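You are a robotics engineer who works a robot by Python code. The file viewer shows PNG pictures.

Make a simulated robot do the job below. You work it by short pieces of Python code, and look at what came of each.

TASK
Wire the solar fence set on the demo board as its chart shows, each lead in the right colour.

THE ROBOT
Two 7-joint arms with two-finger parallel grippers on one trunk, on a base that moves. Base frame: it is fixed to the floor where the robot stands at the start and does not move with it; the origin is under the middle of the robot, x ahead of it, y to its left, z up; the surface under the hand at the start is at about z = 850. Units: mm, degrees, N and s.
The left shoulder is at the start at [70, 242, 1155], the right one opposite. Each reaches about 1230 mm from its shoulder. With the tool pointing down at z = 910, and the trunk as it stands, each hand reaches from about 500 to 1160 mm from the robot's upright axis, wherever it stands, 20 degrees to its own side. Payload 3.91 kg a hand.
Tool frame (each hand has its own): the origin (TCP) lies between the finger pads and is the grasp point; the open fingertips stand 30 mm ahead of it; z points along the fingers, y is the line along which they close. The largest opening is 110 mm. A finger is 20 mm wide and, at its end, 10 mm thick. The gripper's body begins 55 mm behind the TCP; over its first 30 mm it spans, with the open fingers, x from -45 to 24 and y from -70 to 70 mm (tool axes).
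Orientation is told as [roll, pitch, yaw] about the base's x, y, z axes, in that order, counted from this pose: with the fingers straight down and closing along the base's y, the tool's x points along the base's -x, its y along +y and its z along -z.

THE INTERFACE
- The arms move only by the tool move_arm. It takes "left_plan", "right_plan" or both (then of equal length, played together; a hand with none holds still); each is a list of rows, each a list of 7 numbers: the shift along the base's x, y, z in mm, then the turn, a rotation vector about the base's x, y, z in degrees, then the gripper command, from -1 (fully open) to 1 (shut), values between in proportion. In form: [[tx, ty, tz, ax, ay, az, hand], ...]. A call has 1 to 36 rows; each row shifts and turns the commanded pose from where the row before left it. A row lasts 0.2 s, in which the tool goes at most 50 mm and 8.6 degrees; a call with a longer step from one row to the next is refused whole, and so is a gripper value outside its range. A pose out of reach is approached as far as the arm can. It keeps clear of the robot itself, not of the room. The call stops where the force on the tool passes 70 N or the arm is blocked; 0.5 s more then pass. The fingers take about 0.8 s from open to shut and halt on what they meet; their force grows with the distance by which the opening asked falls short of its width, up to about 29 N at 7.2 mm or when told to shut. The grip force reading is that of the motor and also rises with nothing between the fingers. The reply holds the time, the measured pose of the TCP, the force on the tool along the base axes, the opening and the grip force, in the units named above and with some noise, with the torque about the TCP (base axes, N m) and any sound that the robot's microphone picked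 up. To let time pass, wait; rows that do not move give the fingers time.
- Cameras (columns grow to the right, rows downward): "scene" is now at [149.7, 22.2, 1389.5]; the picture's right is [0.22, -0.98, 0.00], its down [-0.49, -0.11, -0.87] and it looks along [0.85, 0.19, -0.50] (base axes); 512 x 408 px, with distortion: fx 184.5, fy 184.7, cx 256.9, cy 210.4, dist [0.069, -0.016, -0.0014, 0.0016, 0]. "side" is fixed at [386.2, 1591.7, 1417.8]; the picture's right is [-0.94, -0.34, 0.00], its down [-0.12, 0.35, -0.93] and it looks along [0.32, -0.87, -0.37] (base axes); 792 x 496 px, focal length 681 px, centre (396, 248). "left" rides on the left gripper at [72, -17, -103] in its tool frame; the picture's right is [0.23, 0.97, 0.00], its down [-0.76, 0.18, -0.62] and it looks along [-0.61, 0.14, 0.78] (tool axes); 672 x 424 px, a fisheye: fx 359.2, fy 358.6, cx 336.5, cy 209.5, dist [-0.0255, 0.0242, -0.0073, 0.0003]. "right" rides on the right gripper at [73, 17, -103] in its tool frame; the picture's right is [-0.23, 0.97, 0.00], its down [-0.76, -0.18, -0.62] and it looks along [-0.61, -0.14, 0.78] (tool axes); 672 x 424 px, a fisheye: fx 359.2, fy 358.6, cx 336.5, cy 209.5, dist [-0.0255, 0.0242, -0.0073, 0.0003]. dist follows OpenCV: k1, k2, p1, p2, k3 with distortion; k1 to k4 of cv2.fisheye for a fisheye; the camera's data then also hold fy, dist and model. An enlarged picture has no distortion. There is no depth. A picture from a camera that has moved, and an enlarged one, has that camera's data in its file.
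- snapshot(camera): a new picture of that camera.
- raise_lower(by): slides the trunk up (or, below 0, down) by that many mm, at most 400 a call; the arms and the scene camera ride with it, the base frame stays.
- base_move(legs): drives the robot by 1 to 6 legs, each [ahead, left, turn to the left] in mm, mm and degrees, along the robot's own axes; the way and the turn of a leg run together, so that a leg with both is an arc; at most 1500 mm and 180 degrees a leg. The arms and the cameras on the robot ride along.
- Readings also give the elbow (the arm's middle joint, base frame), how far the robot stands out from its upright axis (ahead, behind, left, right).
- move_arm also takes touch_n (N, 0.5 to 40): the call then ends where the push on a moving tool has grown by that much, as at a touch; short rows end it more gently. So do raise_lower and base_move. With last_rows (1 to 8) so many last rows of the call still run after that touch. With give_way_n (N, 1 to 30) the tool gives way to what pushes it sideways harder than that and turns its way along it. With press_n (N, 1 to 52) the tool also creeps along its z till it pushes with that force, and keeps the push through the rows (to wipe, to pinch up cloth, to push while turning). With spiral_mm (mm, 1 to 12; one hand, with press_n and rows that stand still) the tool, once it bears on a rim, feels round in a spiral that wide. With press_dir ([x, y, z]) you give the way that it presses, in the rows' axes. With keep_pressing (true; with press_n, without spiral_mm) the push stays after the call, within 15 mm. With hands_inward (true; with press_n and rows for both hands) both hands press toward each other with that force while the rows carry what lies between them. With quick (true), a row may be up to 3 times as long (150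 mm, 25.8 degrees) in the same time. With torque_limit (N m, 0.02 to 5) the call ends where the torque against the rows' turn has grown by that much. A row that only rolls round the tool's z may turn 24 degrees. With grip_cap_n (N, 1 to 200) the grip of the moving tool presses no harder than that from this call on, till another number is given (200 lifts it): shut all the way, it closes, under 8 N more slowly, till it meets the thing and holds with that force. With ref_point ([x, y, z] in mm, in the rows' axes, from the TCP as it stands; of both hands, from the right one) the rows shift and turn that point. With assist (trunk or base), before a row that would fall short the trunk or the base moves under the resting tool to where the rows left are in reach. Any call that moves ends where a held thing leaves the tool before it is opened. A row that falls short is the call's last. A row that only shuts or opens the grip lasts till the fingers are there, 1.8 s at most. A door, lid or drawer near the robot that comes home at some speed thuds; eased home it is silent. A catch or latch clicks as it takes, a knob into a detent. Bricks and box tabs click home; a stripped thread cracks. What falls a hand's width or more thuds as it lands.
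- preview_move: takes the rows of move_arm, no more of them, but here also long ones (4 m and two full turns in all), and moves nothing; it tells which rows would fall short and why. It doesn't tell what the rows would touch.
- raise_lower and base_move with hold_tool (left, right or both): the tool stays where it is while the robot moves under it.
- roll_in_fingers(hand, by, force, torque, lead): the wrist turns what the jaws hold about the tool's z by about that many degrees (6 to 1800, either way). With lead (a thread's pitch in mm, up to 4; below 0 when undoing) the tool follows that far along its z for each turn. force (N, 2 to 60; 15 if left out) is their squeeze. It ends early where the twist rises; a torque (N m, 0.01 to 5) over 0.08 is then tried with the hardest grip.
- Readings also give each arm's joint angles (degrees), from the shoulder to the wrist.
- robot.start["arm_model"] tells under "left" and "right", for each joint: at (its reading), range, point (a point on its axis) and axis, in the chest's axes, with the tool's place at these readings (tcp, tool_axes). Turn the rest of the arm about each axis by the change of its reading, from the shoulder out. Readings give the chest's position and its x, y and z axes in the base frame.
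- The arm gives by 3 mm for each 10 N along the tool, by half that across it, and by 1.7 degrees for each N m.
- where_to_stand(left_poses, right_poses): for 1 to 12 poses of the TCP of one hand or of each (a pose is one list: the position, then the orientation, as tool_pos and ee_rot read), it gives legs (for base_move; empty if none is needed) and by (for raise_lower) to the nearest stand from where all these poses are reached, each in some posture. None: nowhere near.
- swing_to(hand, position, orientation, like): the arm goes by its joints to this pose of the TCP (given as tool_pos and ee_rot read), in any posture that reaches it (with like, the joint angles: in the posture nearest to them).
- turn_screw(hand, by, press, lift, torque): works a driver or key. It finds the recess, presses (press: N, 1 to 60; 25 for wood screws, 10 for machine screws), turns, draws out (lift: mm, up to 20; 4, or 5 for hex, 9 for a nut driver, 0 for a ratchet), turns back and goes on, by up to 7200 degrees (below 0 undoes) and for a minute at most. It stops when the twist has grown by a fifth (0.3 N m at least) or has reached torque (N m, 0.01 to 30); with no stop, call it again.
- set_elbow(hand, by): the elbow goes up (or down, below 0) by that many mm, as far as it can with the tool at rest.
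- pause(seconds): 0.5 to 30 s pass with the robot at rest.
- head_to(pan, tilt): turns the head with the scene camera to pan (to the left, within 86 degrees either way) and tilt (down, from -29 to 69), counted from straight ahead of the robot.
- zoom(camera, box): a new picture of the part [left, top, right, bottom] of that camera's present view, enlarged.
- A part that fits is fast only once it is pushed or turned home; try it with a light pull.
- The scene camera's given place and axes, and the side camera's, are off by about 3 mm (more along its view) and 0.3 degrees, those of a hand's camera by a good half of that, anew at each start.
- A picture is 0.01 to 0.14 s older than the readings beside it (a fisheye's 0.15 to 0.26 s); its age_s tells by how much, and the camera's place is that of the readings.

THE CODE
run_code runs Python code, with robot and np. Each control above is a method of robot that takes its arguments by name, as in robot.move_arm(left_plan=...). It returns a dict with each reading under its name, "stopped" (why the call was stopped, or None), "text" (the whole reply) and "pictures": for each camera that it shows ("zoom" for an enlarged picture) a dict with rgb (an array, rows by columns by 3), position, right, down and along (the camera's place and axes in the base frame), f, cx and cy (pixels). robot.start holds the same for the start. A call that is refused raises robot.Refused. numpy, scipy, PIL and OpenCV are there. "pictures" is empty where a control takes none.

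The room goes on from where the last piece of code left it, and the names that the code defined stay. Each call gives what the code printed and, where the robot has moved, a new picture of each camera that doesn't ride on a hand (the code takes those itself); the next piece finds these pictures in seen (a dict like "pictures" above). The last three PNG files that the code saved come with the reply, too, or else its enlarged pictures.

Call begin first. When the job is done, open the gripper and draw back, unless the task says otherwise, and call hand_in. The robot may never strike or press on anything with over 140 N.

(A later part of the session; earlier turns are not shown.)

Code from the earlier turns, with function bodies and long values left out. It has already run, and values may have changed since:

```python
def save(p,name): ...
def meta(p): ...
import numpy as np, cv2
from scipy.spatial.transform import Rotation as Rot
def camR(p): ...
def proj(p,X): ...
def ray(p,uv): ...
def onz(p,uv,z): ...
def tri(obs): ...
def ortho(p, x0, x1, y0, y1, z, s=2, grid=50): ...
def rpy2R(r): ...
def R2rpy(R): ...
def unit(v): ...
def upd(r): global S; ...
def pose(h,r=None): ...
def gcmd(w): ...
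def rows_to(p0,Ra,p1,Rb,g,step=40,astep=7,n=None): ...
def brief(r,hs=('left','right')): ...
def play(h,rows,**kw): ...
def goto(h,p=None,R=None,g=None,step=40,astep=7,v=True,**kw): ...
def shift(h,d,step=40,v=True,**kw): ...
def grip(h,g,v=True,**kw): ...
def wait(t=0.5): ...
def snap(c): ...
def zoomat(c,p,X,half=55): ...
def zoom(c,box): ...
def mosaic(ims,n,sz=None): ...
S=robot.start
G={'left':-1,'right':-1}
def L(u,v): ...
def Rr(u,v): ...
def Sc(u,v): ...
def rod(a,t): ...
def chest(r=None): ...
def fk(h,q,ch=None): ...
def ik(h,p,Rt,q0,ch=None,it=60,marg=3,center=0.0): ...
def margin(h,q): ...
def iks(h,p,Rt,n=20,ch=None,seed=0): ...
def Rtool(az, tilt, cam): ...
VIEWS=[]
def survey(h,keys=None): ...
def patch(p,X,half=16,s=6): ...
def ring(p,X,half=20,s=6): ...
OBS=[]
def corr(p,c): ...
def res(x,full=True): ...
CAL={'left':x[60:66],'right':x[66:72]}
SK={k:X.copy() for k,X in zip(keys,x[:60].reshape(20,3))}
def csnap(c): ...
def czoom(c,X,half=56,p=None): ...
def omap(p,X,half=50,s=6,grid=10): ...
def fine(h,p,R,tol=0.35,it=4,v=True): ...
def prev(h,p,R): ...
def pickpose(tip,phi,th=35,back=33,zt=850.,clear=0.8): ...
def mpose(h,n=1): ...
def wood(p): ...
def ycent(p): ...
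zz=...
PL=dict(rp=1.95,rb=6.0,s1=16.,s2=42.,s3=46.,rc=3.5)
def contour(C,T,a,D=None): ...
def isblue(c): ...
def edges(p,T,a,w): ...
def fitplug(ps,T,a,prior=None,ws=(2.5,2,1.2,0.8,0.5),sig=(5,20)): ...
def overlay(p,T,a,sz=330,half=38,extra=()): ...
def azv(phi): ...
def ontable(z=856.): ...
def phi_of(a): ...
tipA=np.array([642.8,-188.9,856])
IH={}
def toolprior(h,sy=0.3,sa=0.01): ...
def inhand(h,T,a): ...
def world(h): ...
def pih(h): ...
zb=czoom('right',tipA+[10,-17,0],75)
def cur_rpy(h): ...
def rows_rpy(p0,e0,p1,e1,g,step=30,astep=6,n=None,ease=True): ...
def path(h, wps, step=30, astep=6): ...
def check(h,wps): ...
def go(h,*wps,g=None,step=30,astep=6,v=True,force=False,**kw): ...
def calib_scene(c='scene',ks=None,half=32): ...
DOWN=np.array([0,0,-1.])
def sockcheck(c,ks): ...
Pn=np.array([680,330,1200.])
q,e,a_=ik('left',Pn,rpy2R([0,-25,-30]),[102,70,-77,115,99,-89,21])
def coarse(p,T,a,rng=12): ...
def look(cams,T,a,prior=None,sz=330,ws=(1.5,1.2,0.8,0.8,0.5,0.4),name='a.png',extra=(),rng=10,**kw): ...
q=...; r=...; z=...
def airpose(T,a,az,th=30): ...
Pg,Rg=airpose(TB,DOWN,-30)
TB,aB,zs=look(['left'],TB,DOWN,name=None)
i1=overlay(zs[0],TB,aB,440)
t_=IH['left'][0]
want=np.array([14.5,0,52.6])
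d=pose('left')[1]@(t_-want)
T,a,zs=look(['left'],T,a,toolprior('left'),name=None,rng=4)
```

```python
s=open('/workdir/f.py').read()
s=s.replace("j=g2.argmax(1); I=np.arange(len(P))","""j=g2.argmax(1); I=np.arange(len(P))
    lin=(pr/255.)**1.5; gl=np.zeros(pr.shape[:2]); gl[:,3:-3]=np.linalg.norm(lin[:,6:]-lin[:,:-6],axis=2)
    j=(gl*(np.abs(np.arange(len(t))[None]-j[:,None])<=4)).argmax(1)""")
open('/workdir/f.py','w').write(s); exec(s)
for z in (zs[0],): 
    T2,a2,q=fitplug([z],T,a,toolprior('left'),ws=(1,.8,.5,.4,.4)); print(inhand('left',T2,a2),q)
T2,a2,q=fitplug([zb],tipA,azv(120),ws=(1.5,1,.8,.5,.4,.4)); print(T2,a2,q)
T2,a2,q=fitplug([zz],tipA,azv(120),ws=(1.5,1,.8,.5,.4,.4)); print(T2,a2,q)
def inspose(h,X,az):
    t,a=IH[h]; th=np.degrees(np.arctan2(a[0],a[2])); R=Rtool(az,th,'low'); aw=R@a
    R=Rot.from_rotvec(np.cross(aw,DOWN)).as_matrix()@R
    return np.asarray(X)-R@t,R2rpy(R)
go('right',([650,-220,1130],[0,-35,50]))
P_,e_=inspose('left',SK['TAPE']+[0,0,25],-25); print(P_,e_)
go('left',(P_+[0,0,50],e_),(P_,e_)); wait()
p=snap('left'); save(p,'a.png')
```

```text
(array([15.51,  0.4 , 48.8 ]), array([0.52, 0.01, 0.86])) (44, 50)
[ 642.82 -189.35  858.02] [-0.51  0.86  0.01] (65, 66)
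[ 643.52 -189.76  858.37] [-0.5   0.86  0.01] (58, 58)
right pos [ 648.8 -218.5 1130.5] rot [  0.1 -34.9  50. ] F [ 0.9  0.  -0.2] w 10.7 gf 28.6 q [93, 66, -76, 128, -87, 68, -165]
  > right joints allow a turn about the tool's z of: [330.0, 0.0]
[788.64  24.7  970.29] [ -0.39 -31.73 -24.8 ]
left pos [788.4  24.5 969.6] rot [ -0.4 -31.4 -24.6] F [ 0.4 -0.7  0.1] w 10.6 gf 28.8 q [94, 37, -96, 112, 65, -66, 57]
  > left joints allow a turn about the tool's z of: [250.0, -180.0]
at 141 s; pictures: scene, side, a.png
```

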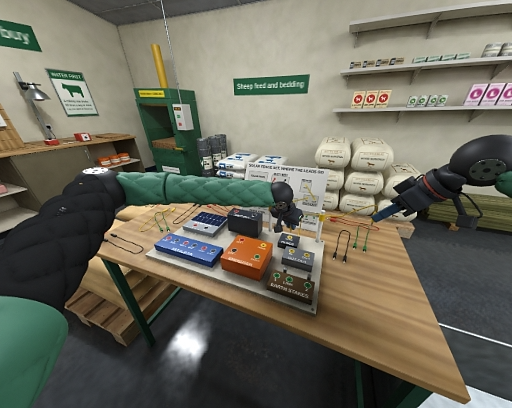

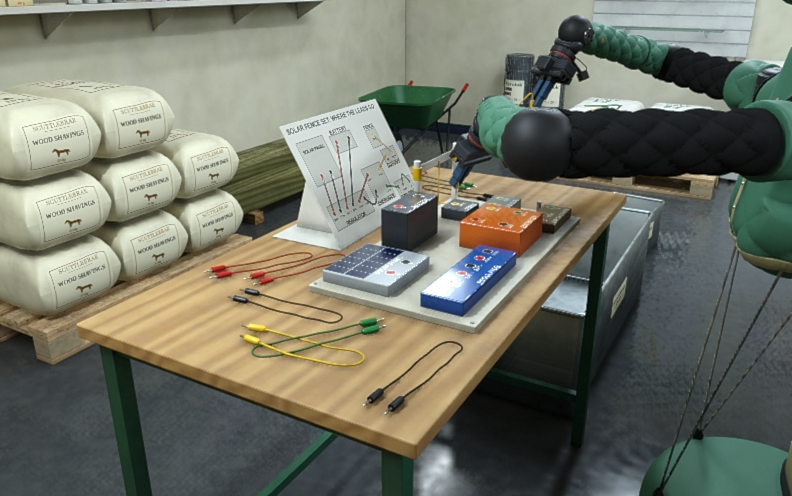

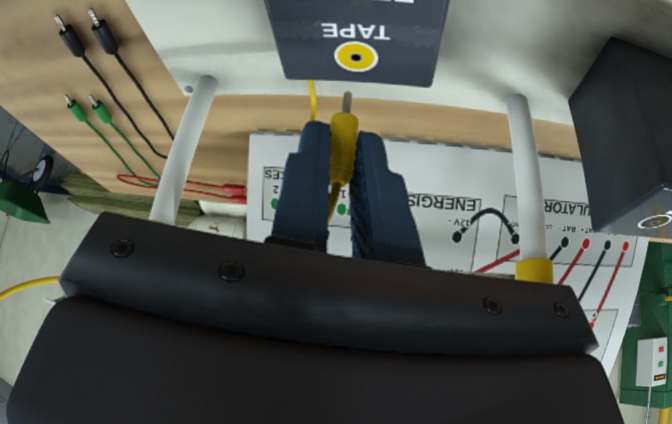

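```python
PL['rb']=6.06
open('/workdir/r.py','w').write('''
RING=9.8
def ring2(p,X,half=22,s=8,minok=30):
    im=patch(p,X,half,s).astype(np.float32); g=im.min(2)
    n=int(12.5*s); U,V=np.meshgrid(np.arange(-n,n+1),np.arange(-n,n+1)); r=np.hypot(U,V)/s
    T=(np.exp(-((r-9.8)/0.6)**2)-0.5*np.exp(-((r-8.4)/0.6)**2)-0.5*np.exp(-((r-11.2)/0.6)**2)).astype(np.float32)
    M=cv2.filter2D(g,-1,T); M[:n]=0;M[-n:]=0;M[:,:n]=0;M[:,-n:]=0
    v,u=[float(i) for i in np.unravel_index(M.argmax(),M.shape)]
    a=np.linspace(0,2*np.pi,120,endpoint=False); rr=np.arange(7.6,12.0,0.04); gb=cv2.GaussianBlur(g,(0,0),1.5)
    for it in range(2):
        P=cv2.remap(gb,(u+np.outer(np.cos(a),rr)*s).astype(np.float32),(v+np.outer(np.sin(a),rr)*s).astype(np.float32),cv2.INTER_LINEAR)
        d=np.gradient(P,axis=1); k=len(rr)//2
        ri=rr[d[:,:k+5].argmax(1)]; ro=rr[k-5+d[:,k-5:].argmin(1)]; rm=(ri+ro)/2
        ok=(P[:,k-8:k+8].max(1)-np.maximum(P[:,0],P[:,-1])>8)&(np.abs(ro-ri-1.4)<0.6)
        A=np.c_[np.cos(a),np.sin(a),np.ones(len(a))]
        for th in (0.6,0.3,0.2,0.2):
            if ok.sum()<minok: return None
            c=np.linalg.lstsq(A[ok],rm[ok],rcond=None)[0]; ok&=np.abs(A@c-rm)<th
        u+=c[0]*s; v+=c[1]*s
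    return np.array([X[0]+half-v/s,X[1]+half-u/s,X[2]]),c[2],int(ok.sum())
def sock3d(p,X):
    o=ring2(p,X)
    if o is None: return None
    C=p['position']; X1=C+(o[0]-C)*RING/o[1]
    o2=ring2(p,X1)
    if o2 is None: return None
    return C+(o2[0]-C)*RING/o2[1],o[0],o2[2]
''')
exec(open('/workdir/r.py').read())
rs_=[ring2(corr(z,CAL[VIEWS[i]['h']]),SK[k]) for i,k,z,uv,_ in OBS]; rr_=np.array([o[1] for o in rs_ if o]); print(np.median(rr_),rr_.std(),len(rr_)); RING=float(np.median(rr_))
T,a=world('left'); z=czoom('left',T+[0,0,5],80)
print('socket',sock3d(z,SK['TAPE']),SK['TAPE'])
T1,a1,q=fitplug([z],T,a,toolprior('left'),ws=(1.2,.8,.5,.4,.4)); print('plug',T1,a1,q,inhand('left',T1,a1))
zs_=czoom('side',T,42); print('side socket',ring2(zs_,SK['TAPE'])); T2,a2,q=fitplug([zs_],coarse(zs_,T1,a1),a1,ws=(1.2,.8,.5,.4,.4),sig=(2,5)); print('side plug',T2,a2,q)
save(mosaic([overlay(z,T1,a1,500,50,[SK['TAPE']]),overlay(zs_,T2,a2,500,50,[SK['TAPE']])],2),'a.png')
```

```text
9.843666666666667 0.017807941898324638 105
socket (array([800.04,  21.64, 897.61]), array([801.89,  21.1 , 895.68]), 120) [799.97  19.5  895.68]
plug [795.95  21.16 923.91] [ 0.01 -0.   -1.  ] (29, 37) (array([16.97,  0.41, 43.64]), array([0.51, 0.01, 0.86]))
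side socket (array([799.95,  19.42, 895.68]), np.float64(9.847694751308904), 72)
side plug [798.33  22.75 920.52] [ 0.    0.01 -1.  ] (38, 42)
at 141 s; pictures: a.png
```

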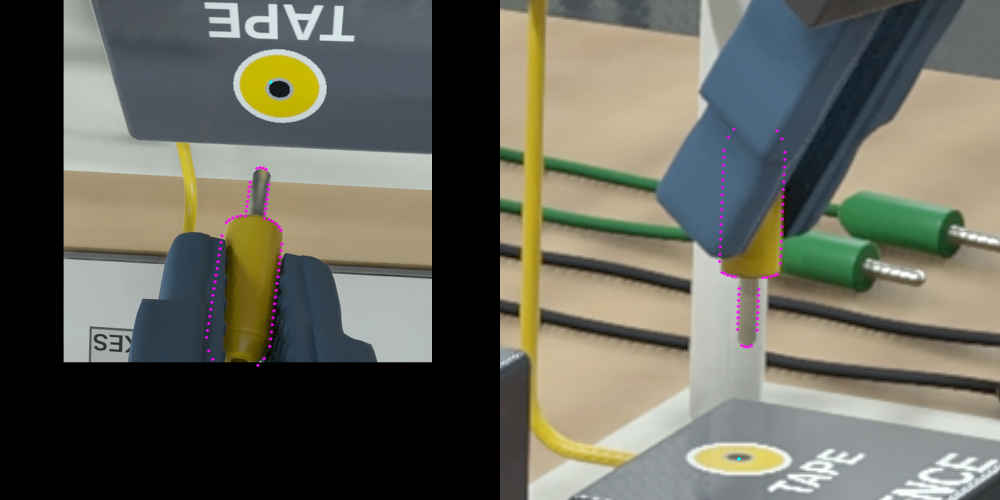

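```python
open('/workdir/v.py','w').write('''
SEEN={}
def refit(h,z,sd=0.15):
    T,a=world(h); v=unit(T-z['position']); tp=toolprior(h)
    pr=lambda T1,a1: np.r_[tp(T1,a1),(T1-T)@v/sd,np.degrees(a1-a)/3]
    return fitplug([z],T,a,pr,ws=(1.2,.8,.5,.4,.4))
def measure(h,k,upd_=False):
    wait(0.5); T,a=world(h); z=czoom(h,T+[0,0,8],78)
    s=sock3d(z,SEEN.get((h,k),SK[k]))
    if s is None: save(z,'a.png'); raise RuntimeError('socket not seen')
    SEEN[h,k]=s[0]
    T1,a1,q=refit(h,z)
    if upd_: IH[h]=inhand(h,T1,a1)
    print(k,'pin-sock',T1-s[0],'refit shift',T1-T,'axis',a1,q,'ring',s[2],'bias',s[0]-SK[k])
    return T1-s[0],z,T1,a1,s[0]
def servo(h,k,ht=4,tol=0.45,it=6):
    for i in range(it):
        d,z,T1,a1,X=measure(h,k); e=np.array([0,0,ht])-d
        if np.hypot(*e[:2])<tol and abs(e[2])<2: break
        if i==it-1: break
        if abs(e[2])<1.2: e[2]=0
        shift(h,e,step=10,v=False)
    return d,overlay(z,T1,a1,400,40,[X])
def push(h,dz,n,step=1.5):
    r=shift(h,[0,0,-dz],step=step,v=False,touch_n=n); return r
''')
exec(open('/workdir/v.py').read())
d,im=servo('left','TAPE')
zs_=czoom('side',SK['TAPE']+[0,0,15],42)
save(mosaic([im,overlay(zs_,SK['TAPE']+d,DOWN,400,40,[SK['TAPE']])],2),'a.png')
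```

```text
TAPE pin-sock [-0.9  -2.55 22.81] refit shift [-0.14 -0.25 -0.07] axis [-0.01 -0.   -1.  ] (25, 30) ring 120 bias [0.18 2.15 1.86]
TAPE pin-sock [3.   1.84 6.05] refit shift [-0.22 -0.33 -0.15] axis [ 0.   -0.01 -1.  ] (25, 30) ring 113 bias [-1.11  0.48  0.94]
TAPE pin-sock [-2.26 -0.74  4.43] refit shift [-0.17 -0.26 -0.13] axis [-0.01  0.01 -1.  ] (27, 34) ring 112 bias [-0.5   1.03  1.08]
TAPE pin-sock [0.47 0.85 2.78] refit shift [-0.18 -0.37 -0.1 ] axis [-0.01 -0.   -1.  ] (21, 30) ring 113 bias [0.46 0.43 1.26]
TAPE pin-sock [1.64 0.57 3.52] refit shift [-0.18 -0.31 -0.11] axis [-0.02  0.01 -1.  ] (19, 25) ring 113 bias [-0.8  -0.83  1.22]
TAPE pin-sock [-1.4  -1.6   2.95] refit shift [-0.12 -0.99  0.18] axis [-0.   -0.01 -1.  ] (40, 50) ring 112 bias [-0.41  0.55  2.27]
at 147 s; pictures: scene, side, a.png
```

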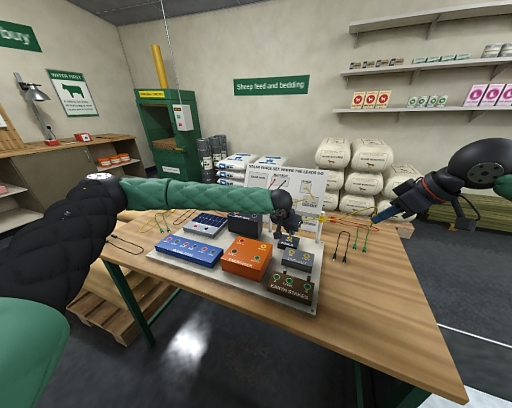

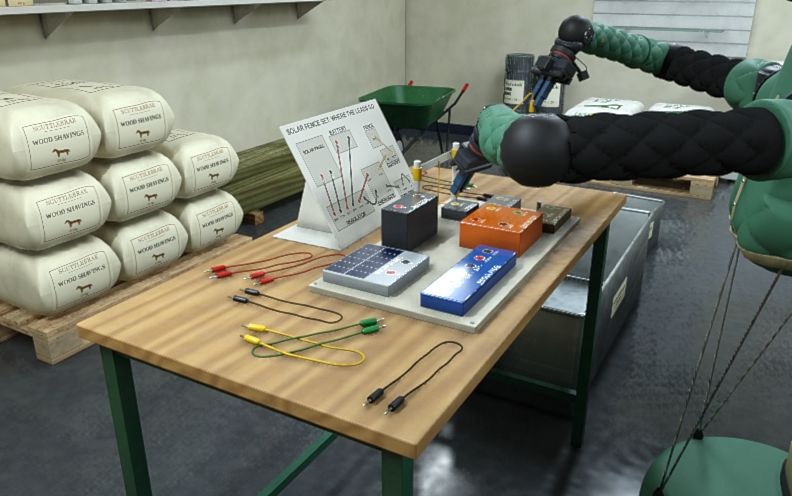

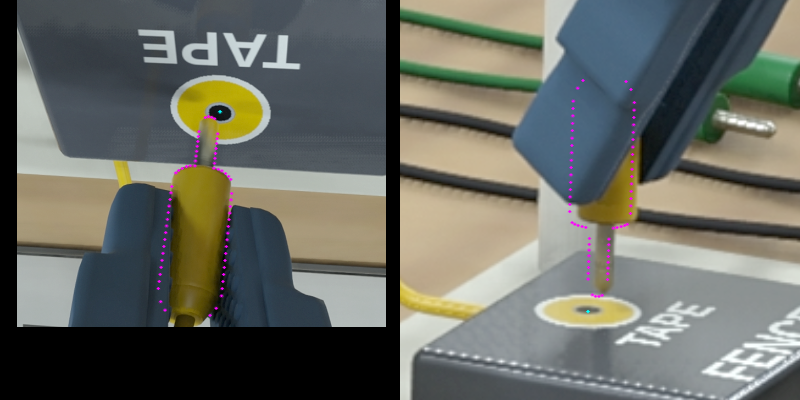

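```python
def measure(h,k,upd_=False,v=True):
    wait(0.5); T,a=world(h); z=czoom(h,T+[0,0,8],78)
    s=sock3d(z,SEEN.get((h,k),SK[k]))
    if s is None: save(z,'a.png'); raise RuntimeError('socket not seen')
    SEEN[h,k]=s[0]
    T1,a1,q=refit(h,z)
    if upd_: IH[h]=inhand(h,T1,a1)
    if v: print(k,'pin-sock',T1-s[0],'refit',T1-T,q,'ring',s[2],'bias',s[0]-SK[k])
    return T1-s[0],z,T1,a1,s[0]
for i in range(8):
    d,z,T1,a1,X=measure('left','TAPE'); print('   ',S['left_tool_pos'],S['left_joint angles'],S['chest position'])
    e=np.array([0,0,3.5])-d; e[2]=0
    if np.hypot(*e[:2])<0.4: break
    print('   cmd',e*0.5); shift('left',e*0.5,v=False)
save(overlay(z,T1,a1,400,40,[X]),'a.png')
```

```text
TAPE pin-sock [-1.42 -1.59  2.9 ] refit [-0.14 -0.98  0.15] (41, 46) ring 112 bias [-0.41  0.56  2.29]
    [787.2, 24.5, 950.4] [91.7, 37.0, -96.8, 112.1, 62.5, -64.8, 57.6] [11.4, -2.1, 1163.2]
   cmd [0.71 0.8  0.  ]
TAPE pin-sock [-3.07  0.02  4.7 ] refit [-0.95 -0.62 -0.93] (39, 47) ring 112 bias [0.13 0.   0.12]
    [786.9, 25.2, 951.1] [91.6, 37.1, -96.8, 112.1, 62.5, -64.7, 57.5] [11.4, -2.0, 1163.2]
   cmd [ 1.53 -0.01  0.  ]
TAPE pin-sock [ 1.58 -2.03  4.58] refit [-0.19 -0.26 -0.13] (21, 32) ring 113 bias [-1.37  1.11  1.13]
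    [789.3, 23.9, 951.2] [91.6, 37.0, -96.8, 111.8, 62.6, -64.7, 57.3] [11.4, -2.0, 1163.2]
   cmd [-0.79  1.01  0.  ]
TAPE pin-sock [ 0.53 -0.91  3.79] refit [-0.33  0.03 -0.4 ] (22, 32) ring 113 bias [-0.76  0.48  1.44]
    [789.0, 24.1, 951.0] [91.6, 37.2, -96.7, 112.1, 62.6, -64.8, 57.4] [11.4, -2.0, 1163.2]
   cmd [-0.27  0.45  0.  ]
TAPE pin-sock [-2.44  0.76  4.59] refit [-0.28 -0.23 -0.25] (12, 17) ring 113 bias [0.07 1.25 1.1 ]
    [786.8, 26.8, 951.3] [91.6, 37.3, -96.8, 112.1, 62.5, -64.7, 57.4] [11.4, -2.0, 1163.2]
   cmd [ 1.22 -0.38  0.  ]
TAPE pin-sock [ 1.02 -0.27  3.13] refit [-0.65  0.27 -0.86] (13, 22) ring 113 bias [-1.86  1.18  1.74]
    [788.7, 25.2, 951.1] [91.6, 37.2, -96.7, 112.0, 62.6, -64.7, 57.3] [11.4, -2.0, 1163.2]
   cmd [-0.51  0.14  0.  ]
TAPE pin-sock [ 1.03 -0.29  3.07] refit [-0.61  0.25 -0.8 ] (17, 25) ring 113 bias [-1.73  1.18  1.77]
    [788.8, 25.2, 951.0] [91.6, 37.2, -96.7, 112.0, 62.6, -64.7, 57.3] [11.4, -2.0, 1163.2]
   cmd [-0.52  0.14  0.  ]
TAPE pin-sock [-0.33  1.36  2.78] refit [-0.54 -0.3  -0.54] (37, 45) ring 113 bias [-0.1  -0.21  2.01]
    [789.0, 26.0, 950.7] [91.5, 37.2, -96.7, 112.0, 62.6, -64.7, 57.3] [11.4, -2.1, 1163.2]
   cmd [ 0.16 -0.68  0.  ]
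at 155 s; pictures: scene, side, a.png
```

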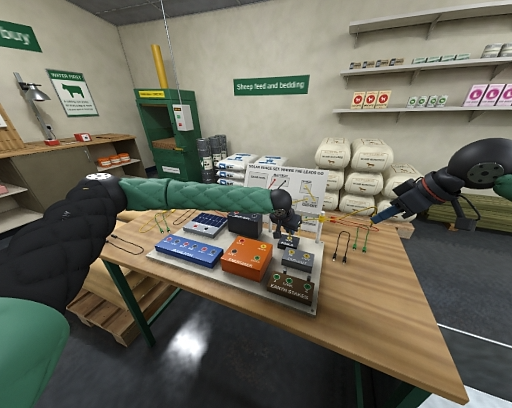

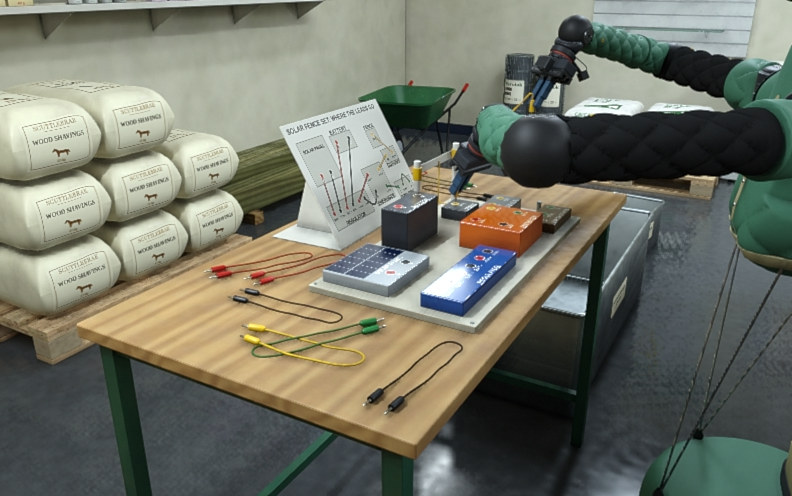

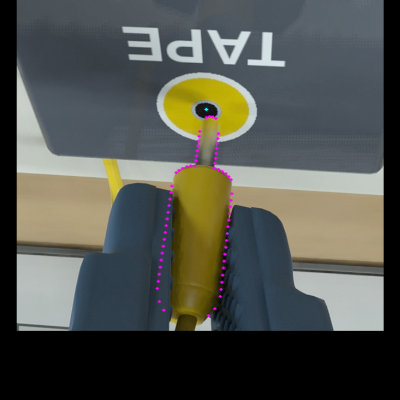

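```python
z0=S['left_tool_pos'][2]
r=push('left',9,4,step=1); brief(r,['left']); print(z0-r['left_tool_pos'][2])
d,z,T1,a1,X=measure('left','TAPE'); brief(S,['left'])
zs_=czoom('side',SK['TAPE']+[0,0,15],42)
save(mosaic([overlay(z,T1,a1,400,40,[X]),overlay(zs_,SK['TAPE']+d,DOWN,400,40,[SK['TAPE']])],2),'a.png')
```

```text
left pos [787.9  25.8 945.9] rot [ -0.2 -31.7 -24.6] F [0.9 0.1 1.7] w 10.6 gf 28.3 q [91, 37, -97, 112, 62, -64, 58]
STOPPED stopped in row 9 (left hand): the force on the tool changed by as much as was asked; the commanded pose now lies on the row's line, as far along as the tool got
  > left joints allow a turn about the tool's z of: [250.0, -180.0]
  > stopped in row 9 (left hand): the force on the tool changed by as much as was asked; the commanded pose now lies on the row's line, as far along as the tool got
left pos [787.9  25.8 945.9] rot [ -0.2 -31.7 -24.6] F [0.9 0.1 1.7] w 10.6 gf 28.3 q [91, 37, -97, 112, 62, -64, 58]
STOPPED stopped in row 9 (left hand): the force on the tool changed by as much as was asked; the commanded pose now lies on the row's line, as far along as the tool got
  > left joints allow a turn about the tool's z of: [250.0, -180.0]
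  > stopped in row 9 (left hand): the force on the tool changed by as much as was asked; the commanded pose now lies on the row's line, as far along as the tool got
5.399999999999977
TAPE pin-sock [-0.42  0.18 -1.62] refit [-0.09 -1.05  0.24] (37, 42) ring 112 bias [-0.35  0.06  2.47]
left pos [787.9  25.8 945.9] rot [ -0.2 -31.7 -24.6] F [ 1.7 -0.4  1.4] w 10.6 gf 29.3 q [91, 37, -97, 112, 62, -64, 58]
at 158 s; pictures: scene, side, a.png
```

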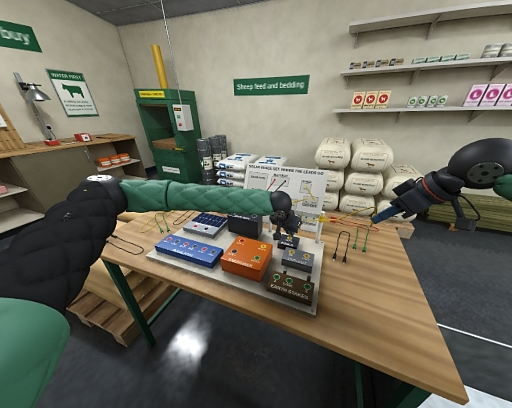

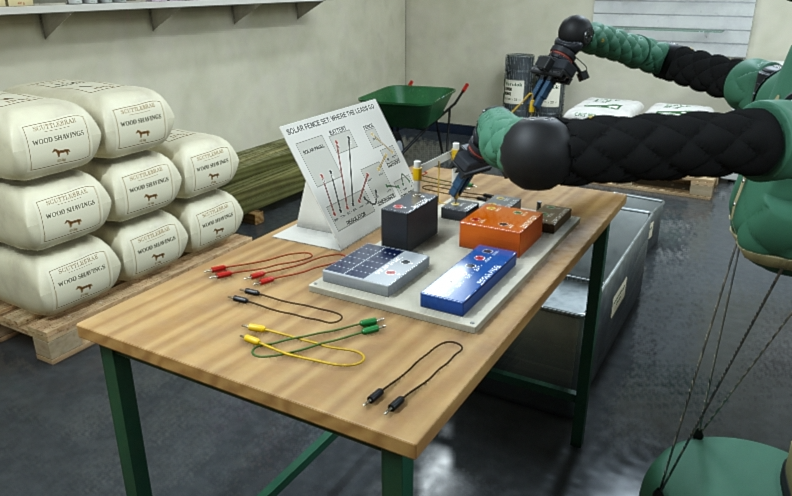

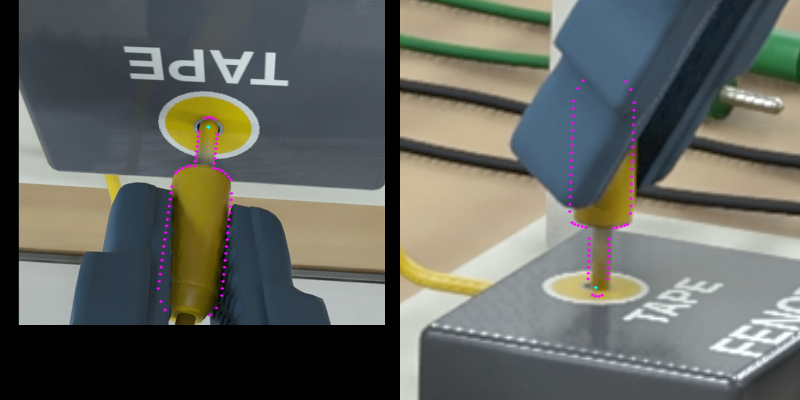

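```python
def fz(h): return np.array(S[h+'_wrist_force'])
for i in range(5):
    r=play('left',[[0,0,-1,0,0,0,1]]*2,touch_n=12)
    print(r['left_tool_pos'],r['left_wrist_force'],r['left_wrist_torque'],r['stopped'], [l for l in r['text'].split('\n') if 'sound' in l or 'click' in l])
    if r['stopped'] or r['left_wrist_force'][2]>14: break
T,a=world('left'); z=czoom('left',T+[0,0,8],78); zs_=czoom('side',SK['TAPE']+[0,0,15],42)
save(mosaic([overlay(z,T,a,400,40),overlay(zs_,T,a,400,40,[SK['TAPE']])],2),'a.png')
```

```text
[787.9, 25.7, 945.6] [2.5, 0.3, 4.2] [-0.02, -0.08, -0.03] None []
[788.2, 25.5, 943.0] [4.6, -2.0, 2.4] [-0.11, -0.22, 0.0] None []
[788.7, 25.0, 941.7] [4.0, -0.9, 2.4] [-0.05, -0.22, 0.03] None []
[788.5, 25.9, 939.6] [5.0, -1.8, 3.0] [-0.1, -0.22, 0.04] None []
[788.9, 25.7, 936.3] [3.8, -1.5, 4.1] [-0.07, -0.3, 0.02] None []
at 161 s; pictures: scene, side, a.png
```

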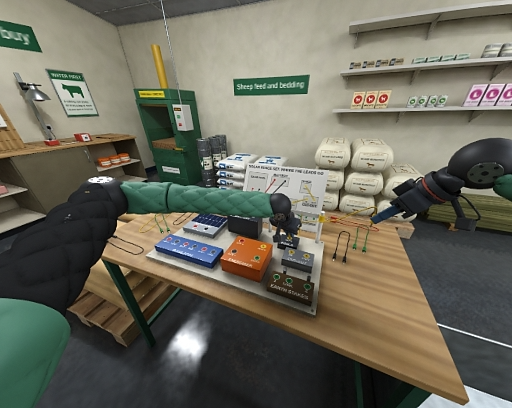

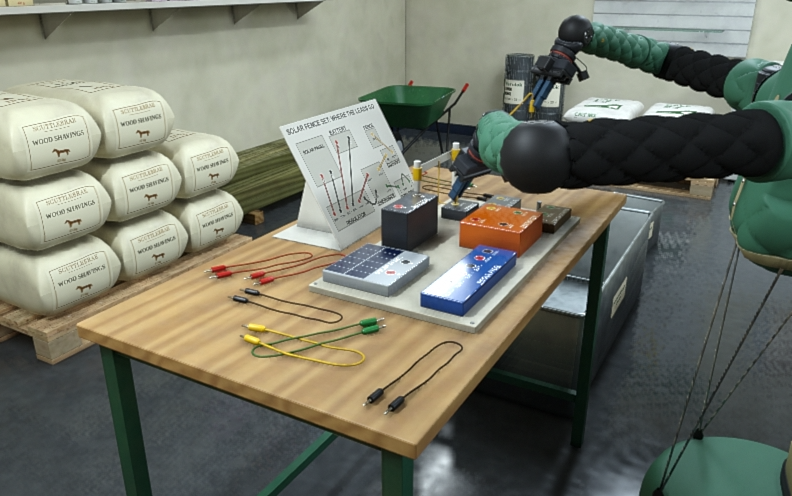

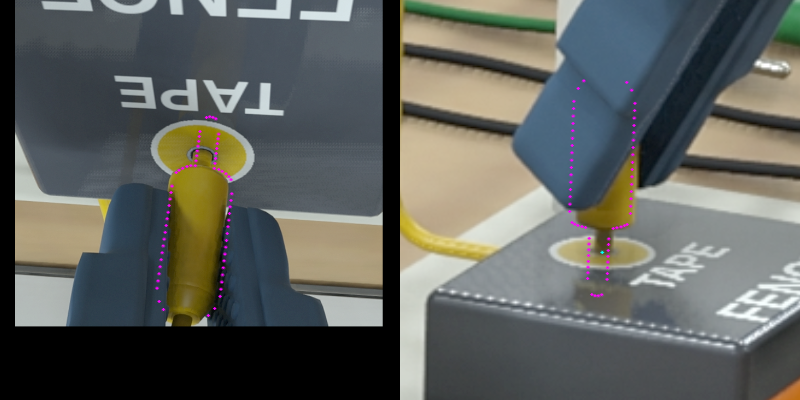

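```python
shift('left',[0.7,-0.3,0],v=False)
for i in range(6):
    r=play('left',[[0,0,-1,0,0,0,1]]*2,touch_n=14)
    print(r['left_tool_pos'],r['left_wrist_force'],r['left_wrist_torque'],r['stopped'], [l for l in r['text'].split('\n') if 'sound' in l or 'click' in l])
    if r['stopped'] or r['left_wrist_force'][2]>16: break
print(r['text'])
T,a=world('left'); z=czoom('left',T+[0,0,8],78); zs_=czoom('side',SK['TAPE']+[0,0,15],42)
save(mosaic([overlay(z,T,a,400,40),overlay(zs_,T,a,400,40,[SK['TAPE']])],2),'a.png')
```

```text
[790.3, 25.7, 936.6] [2.8, 0.6, 5.6] [0.01, -0.18, 0.01] None []
[788.6, 25.8, 934.9] [1.7, 1.1, 9.9] [0.05, -0.16, 0.0] None []
[788.8, 24.5, 934.3] [0.8, 1.5, 7.6] [-0.01, -0.08, 0.02] None []
[790.0, 25.4, 931.6] [2.3, 0.9, 7.4] [0.04, -0.14, 0.02] None []
[789.9, 25.4, 931.4] [4.8, 0.9, 14.3] [-0.01, -0.26, 0.01] None []
[789.8, 25.4, 931.3] [2.5, 1.7, 16.6] [0.06, -0.21, 0.0] None []
time: 166.1
left_tool_pos: [789.8, 25.4, 931.3]
left_ee_rot: [-0.1, -32.1, -24.7]
left_wrist_force: [2.5, 1.7, 16.6]
left_wrist_torque: [0.06, -0.21, 0.0]
left_grip_width: 10.6
left_grasp_force: 29.2
left_joint angles: [89.7, 37.0, -97.0, 111.7, 59.8, -63.9, 58.0]
left_elbow: [522.3, 539.0, 1157.2]
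right_tool_pos: [648.4, -216.9, 1131.1]
right_ee_rot: [0.1, -35.0, 50.0]
right_wrist_force: [0.0, -0.1, -0.5]
right_wrist_torque: [0.01, 0.01, 0.02]
right_grip_width: 10.7
right_grasp_force: 28.3
right_joint angles: [92.6, 65.9, -76.3, 128.7, -88.0, 67.7, -165.2]
right_elbow: [321.9, -722.5, 1182.3]
left joints allow a turn about the tool's z of: [250.0, -180.0]
trunk travel left (down, up): [-608.0, 332.0]
robot x, y, heading: [0.2, 2.4, -0.3]
stands out: [817.0, 270.0, 618.0, 808.0]
chest position: [9.2, -2.2, 1163.0]
chest axes: [[1.0, 0.0, -0.0077], [0.0, 1.0, 0.0016], [0.0077, -0.0016, 1.0]]
head pan, tilt: [12.5, 29.4]
at 166 s; pictures: scene, side, a.png
```

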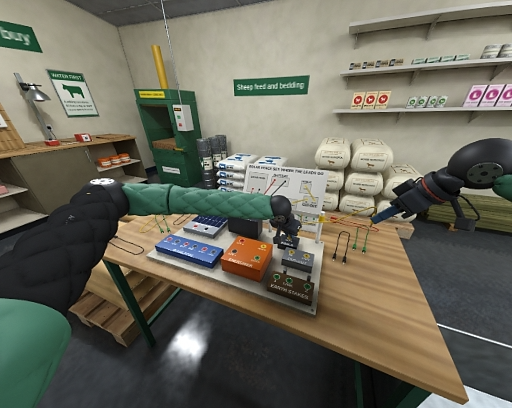

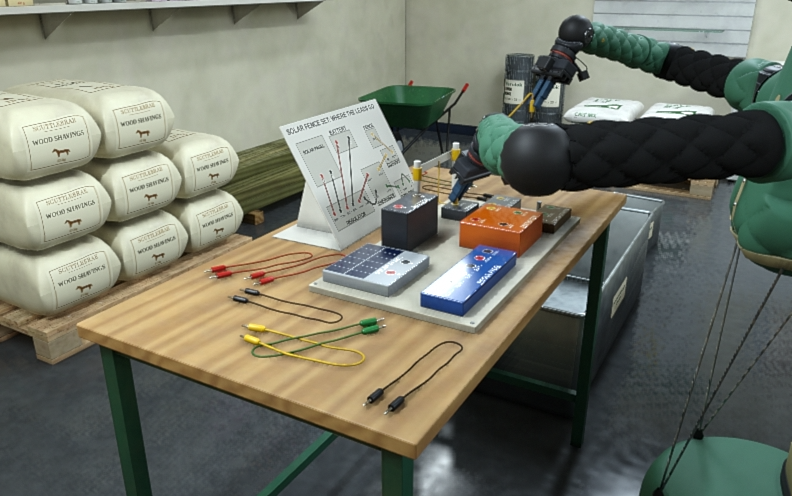

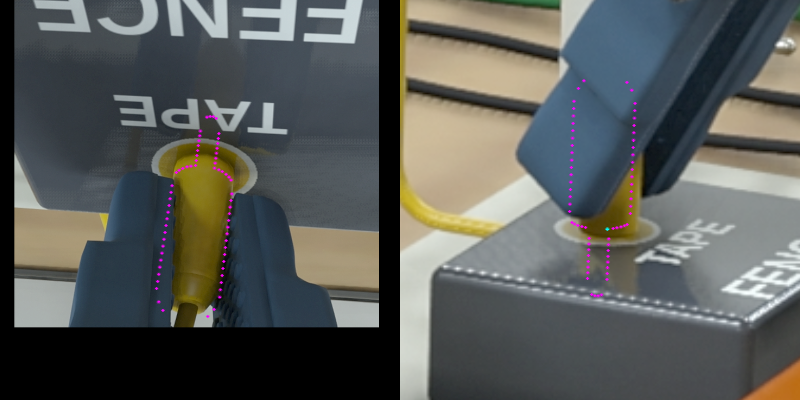

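```python
shift('left',[0,0,3],step=1.5)
grip('left',gcmd(26))
shift('left',-azv(-25)*22+[0,0,8],step=8); wait()
z=czoom('left',SK['TAPE']+[0,0,15],70); zs_=czoom('side',SK['TAPE']+[0,0,15],42)
s=sock3d(z,SK['TAPE']); print(s)
X=s[0] if s else SK['TAPE']
save(mosaic([overlay(z,X-[0,0,16],DOWN,500,35),overlay(zs_,SK['TAPE']-[0,0,16],DOWN,500,35)],2),'a.png')
```

```text
left pos [789.9  25.4 931.3] rot [ -0.2 -32.  -24.8] F [ 5.1  0.5 10.2] w 10.6 gf 29.0 q [90, 37, -97, 112, 60, -64, 58]
  > left joints allow a turn about the tool's z of: [250.0, -180.0]
left pos [789.9  25.4 932. ] rot [ -0.5 -32.1 -24.5] F [-1.1  0.3 -0.2] w 25.4 gf 0.2 q [90, 37, -97, 112, 60, -64, 58]
  > left joints allow a turn about the tool's z of: [250.0, -180.0]
left pos [769.2  35.4 936.3] rot [ -0.4 -32.  -24.5] F [ 0.4  0.5 -0.8] w 25.4 gf 0.0 q [90, 39, -96, 115, 60, -65, 59]
  > left joints allow a turn about the tool's z of: [250.0, -180.0]
(array([799.21,  20.46, 897.07]), array([801.41,  19.75, 895.68]), 92)
at 170 s; pictures: scene, side, a.png
```

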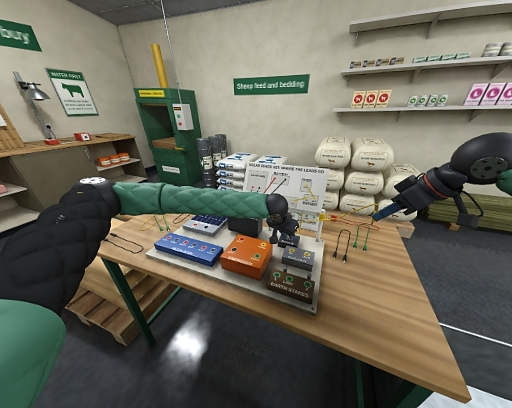

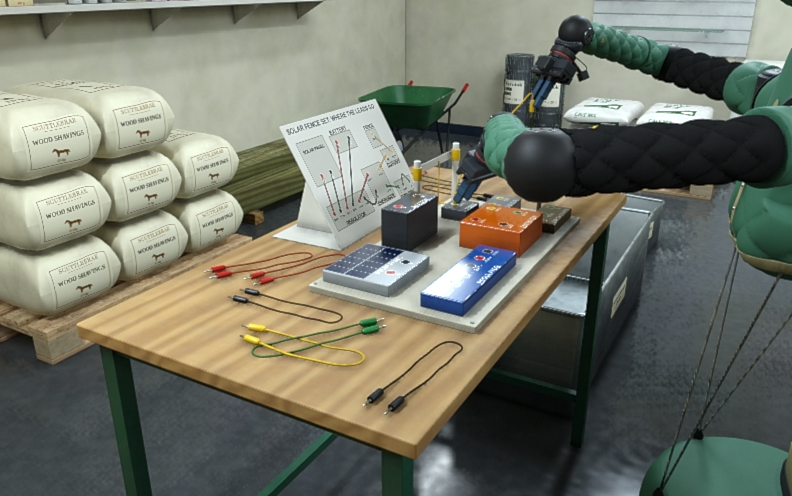

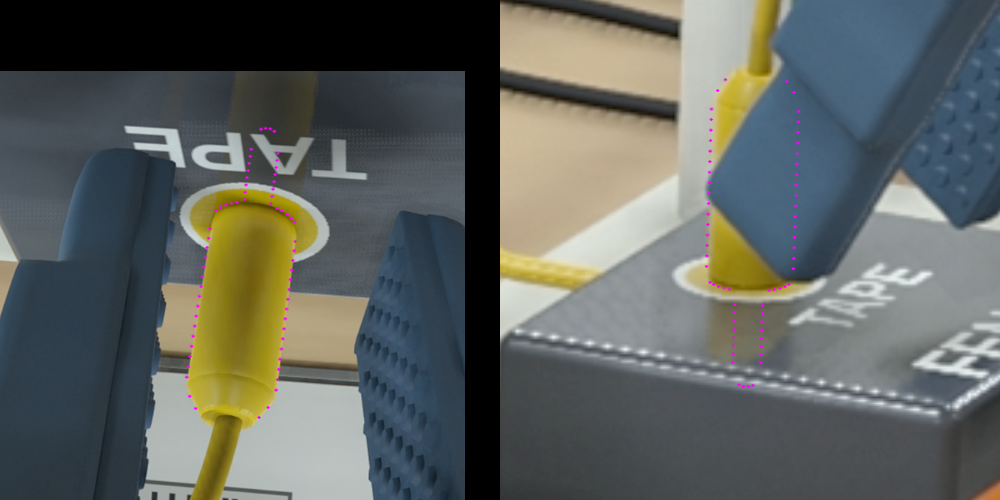

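```python
shift('left',-azv(-25)*30+[0,0,60],step=15,v=False)
go('left',([640,380,1150],[0,-20,-30]))
P_,e_=inspose('right',SK['OUT']+[0,0,25],5); print(P_,e_)
go('right',(P_+[0,-130,40],e_),step=20)
i1=zoom('scene',[270,190,390,286])
go('right',(P_,e_),step=15); wait()
save(mosaic([i1,zoom('scene',[270,190,390,286]),zoom('side',[420,130,580,230]),snap('right')],2,(660,440)),'a.png')
```

```text
left pos [ 641.7  379.7 1150.1] rot [  0.1 -20.1 -29.8] F [ 0.4 -0.7 -0.6] w 25.4 gf 0.1 q [103, 75, -83, 123, 96, -85, 20]
  > left joints allow a turn about the tool's z of: [190.0, -150.0]
[678.75 -49.71 976.93] [ -0.44 -36.4    5.26]
right pos [ 680.1 -183.  1014. ] rot [ -0.8 -36.4   5.4] F [-0.7 -0.9 -0.4] w 10.7 gf 28.4 q [85, 55, -82, 132, -125, 84, -108]
  > right joints allow a turn about the tool's z of: [310.0, -70.0]
right pos [678.3 -49.5 978.9] rot [ -0.3 -36.2   4.9] F [ 0.3 -0.6  0.8] w 10.7 gf 28.2 q [83, 40, -84, 128, -130, 90, -98]
  > right joints allow a turn about the tool's z of: [300.0, -110.0]
at 182 s; pictures: scene, side, a.png
```

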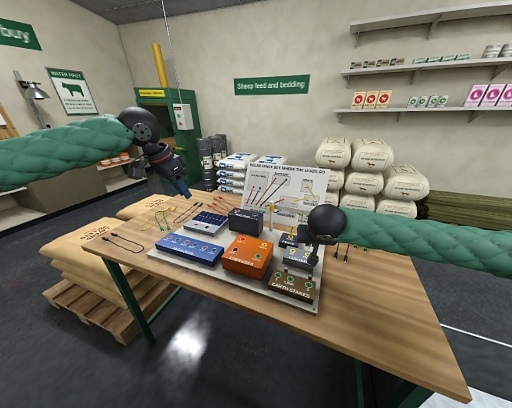

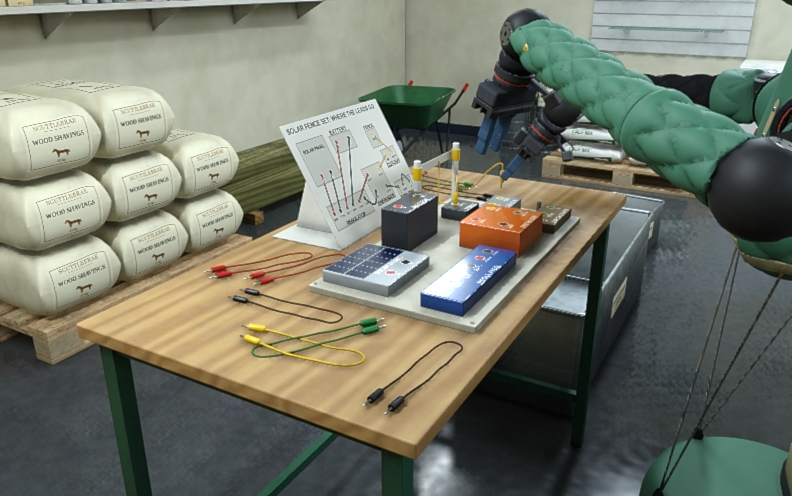

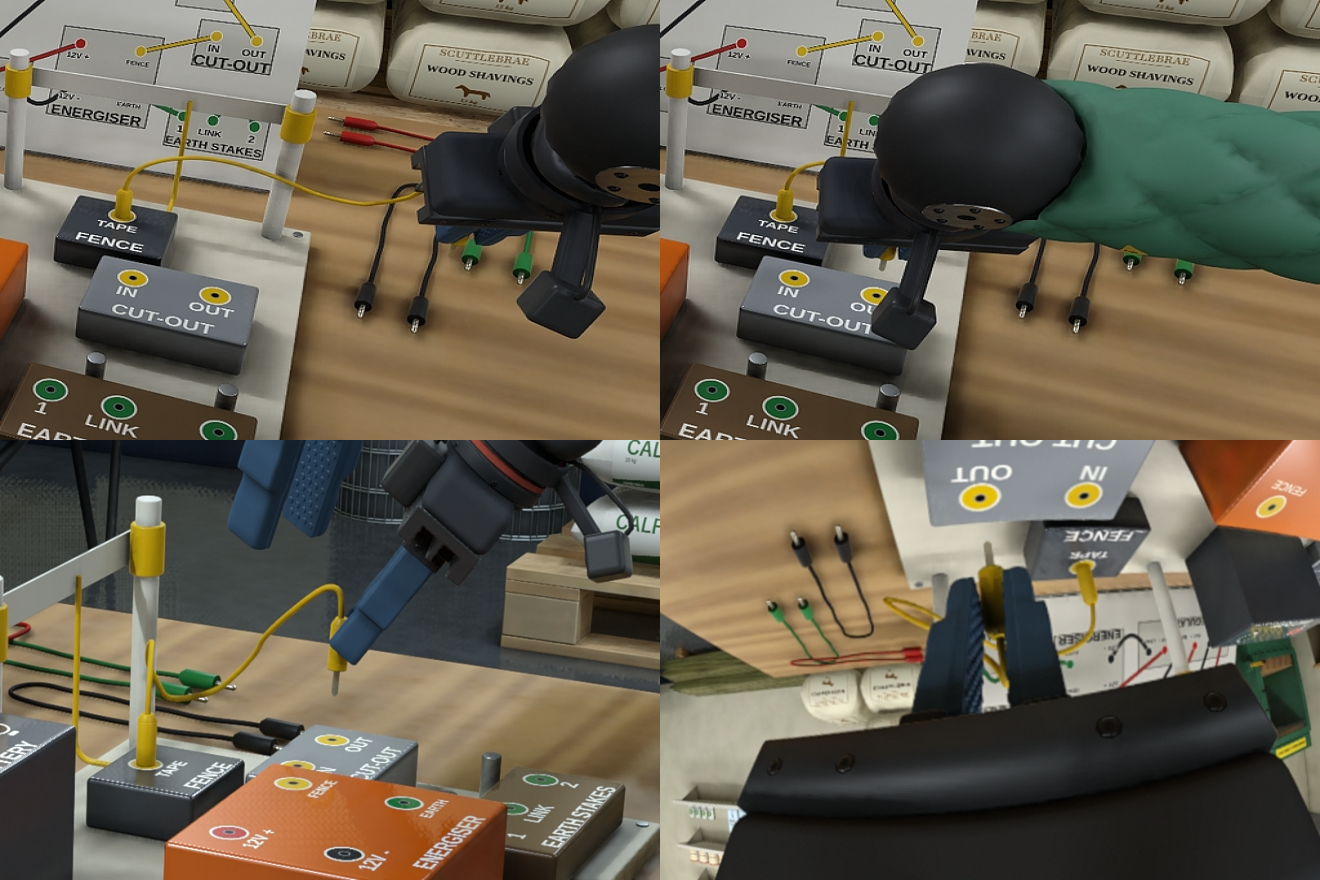

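```python
open('/workdir/i.py','w').write('''
def depthfix(h,k,cam='side'):
    d,z,T1,a1,X=measure(h,k); off=SK[k]-X
    zc=czoom(cam,SK[k]+d/2+[0,0,8],{'side':42,'scene':30}.get(cam,60)); o=ring2(zc,SK[k])
    c2=-off.copy()
    if o: c2=c2+SK[k]-o[0]
    zc=dict(zc); zc['position']=zc['position']+c2
    Tc=coarse(zc,T1,a1,5); T2,e=tri([(z,proj(z,T1)),(zc,proj(zc,Tc))])
    T2,a2,q=fitplug([z,zc],T2,a1,toolprior(h,1,0.03),ws=(1.2,.8,.5,.4,.4))
    print('depthfix miss',np.array(e),'change',T2-T1,a2,q,'ring' if o else 'no ring')
    return inhand(h,T2,a2),mosaic([overlay(z,T2,a2,330,45,[X]),overlay(zc,T2,a2,330,45,[X])],2)
def centre(h,k,ht=4.5,tol=1.1,it=6):
    for i in range(it):
        d,z,T1,a1,X=measure(h,k); e=np.array([0,0,ht])-d
        if (np.hypot(*e[:2])<tol and abs(e[2])<2.5) or i==it-1: break
        if abs(e[2])<2: e[2]=0
        if i>0: e[:2]*=0.55
        shift(h,e,step=6,v=False)
    return d,overlay(z,T1,a1,330,40,[X])
def enter(h,k,d):
    n=int(np.ceil(d[2]+6)); r=play(h,[[0,0,-1,0,0,0,G[h]]]*n,touch_n=4)
    print('enter',r[h+'_wrist_force'],'touch' if r['stopped'] else 'free')
    d,z,T1,a1,X=measure(h,k); return d,overlay(z,T1,a1,330,40,[X])
def home(h,k,d,fmax=17):
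    z0=pose(h)[0][2]; togo=16+d[2]
    for i in range(18):
        F=np.array(S[h+'_wrist_force']); lat=np.clip(F[:2]*0.06,-.4,.4)*(np.hypot(*F[:2])>3)
        r=play(h,[[*map(float,lat/2),-1,0,0,0,G[h]]]*2,touch_n=14); F=np.array(r[h+'_wrist_force']); left=togo-(z0-r[h+'_tool_pos'][2])
        print('(%.1f|%.0f %.0f %.0f)'%(left,*F),end=' ')
        if F[2]>fmax or r['stopped'] or (F[2]>9 and left>9): break
    print(); return left,F
def release(h,k,w=26,back=22):
    shift(h,[0,0,3],step=1.5,v=False); grip(h,gcmd(w),v=False)
    zt=pose(h)[1][:,2]; a=unit([zt[0],zt[1],0]); shift(h,-a*back+[0,0,10],step=8,v=False); wait()
    return seat(h,k)
def seat(h,k):
    z=czoom(h,SK[k]+[0,0,15],70); s=sock3d(z,SEEN.get((h,k),SK[k])); X=s[0] if s else SEEN.get((h,k),SK[k])
    pr=lambda T,a: np.r_[(T[:2]-X[:2])/0.2,a[:2]/0.01]
    T,a,q=fitplug([z],X-[0,0,16],DOWN,pr,ws=(1.5,1.2,.8,.7)); print(k,'gap %.2f'%(T[2]+16-X[2]),q,'ring',s and s[2])
    return overlay(z,X-[0,0,16],DOWN,330,30)
''')
exec(open('/workdir/i.py').read())
ih,im=depthfix('right','OUT'); pih('right'); print(ih); save(im,'a.png')
```

```text
OUT pin-sock [-0.58  0.12 27.23] refit [ 0.46 -0.57  0.72] (41, 44) ring 120 bias [-0.3   0.34 -0.51]
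depthfix miss [0.14 0.14] change [ 0.71  0.   -0.4 ] [ 0.04  0.   -1.  ] (84, 91) ring
right in hand tip [13.22  0.3  54.08] theta 36.4 side 0.4
(array([12.13, -0.36, 54.48]), array([0.56, 0.  , 0.83]))
at 182 s; pictures: scene, side, a.png
```

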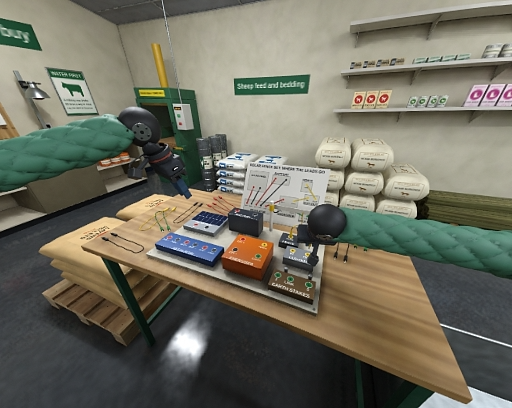

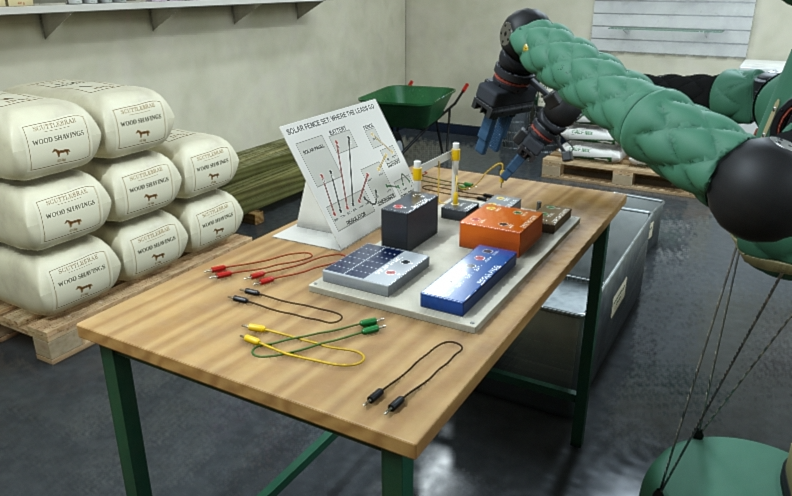

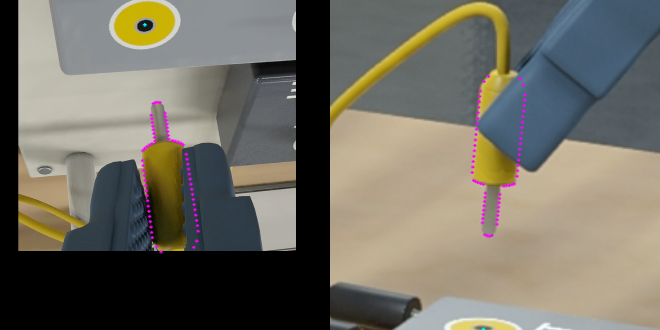

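```python
IH['right']=ih
P_,e_=inspose('right',SEEN['right','OUT']+[0,0,15],5); go('right',(P_,e_),v=False)
d,i1=centre('right','OUT'); d,i2=enter('right','OUT',d); save(mosaic([i1,i2],2),'a.png')
```

```text
OUT pin-sock [ 0.24  0.58 14.71] refit [-1.04  0.26 -1.51] (41, 46) ring 120 bias [-1.17  0.17 -0.54]
OUT pin-sock [ 1.87 -0.55  5.73] refit [-0.55  0.02 -0.81] (29, 33) ring 112 bias [-1.12  0.46 -0.97]
OUT pin-sock [ 1.87 -0.51  5.71] refit [-0.62 -0.07 -0.91] (29, 33) ring 112 bias [-1.28  0.44 -0.94]
OUT pin-sock [-1.04  0.99  5.38] refit [-0.65  0.44 -0.97] (9, 14) ring 113 bias [-1.11 -0.56 -1.17]
OUT pin-sock [-2.07  0.58  4.  ] refit [-0.59  0.39 -0.86] (21, 28) ring 112 bias [ 0.5  -0.1  -0.48]
OUT pin-sock [0.83 0.11 4.27] refit [-0.19  0.59 -0.29] (16, 26) ring 112 bias [-1.31 -0.22  0.41]
enter [2.1, 2.1, -0.8] touch
OUT pin-sock [ 2.09  0.49 -2.89] refit [-0.52  0.3  -0.78] (13, 19) ring 113 bias [-1.57 -0.67 -0.65]
at 192 s; pictures: scene, side, a.png
```

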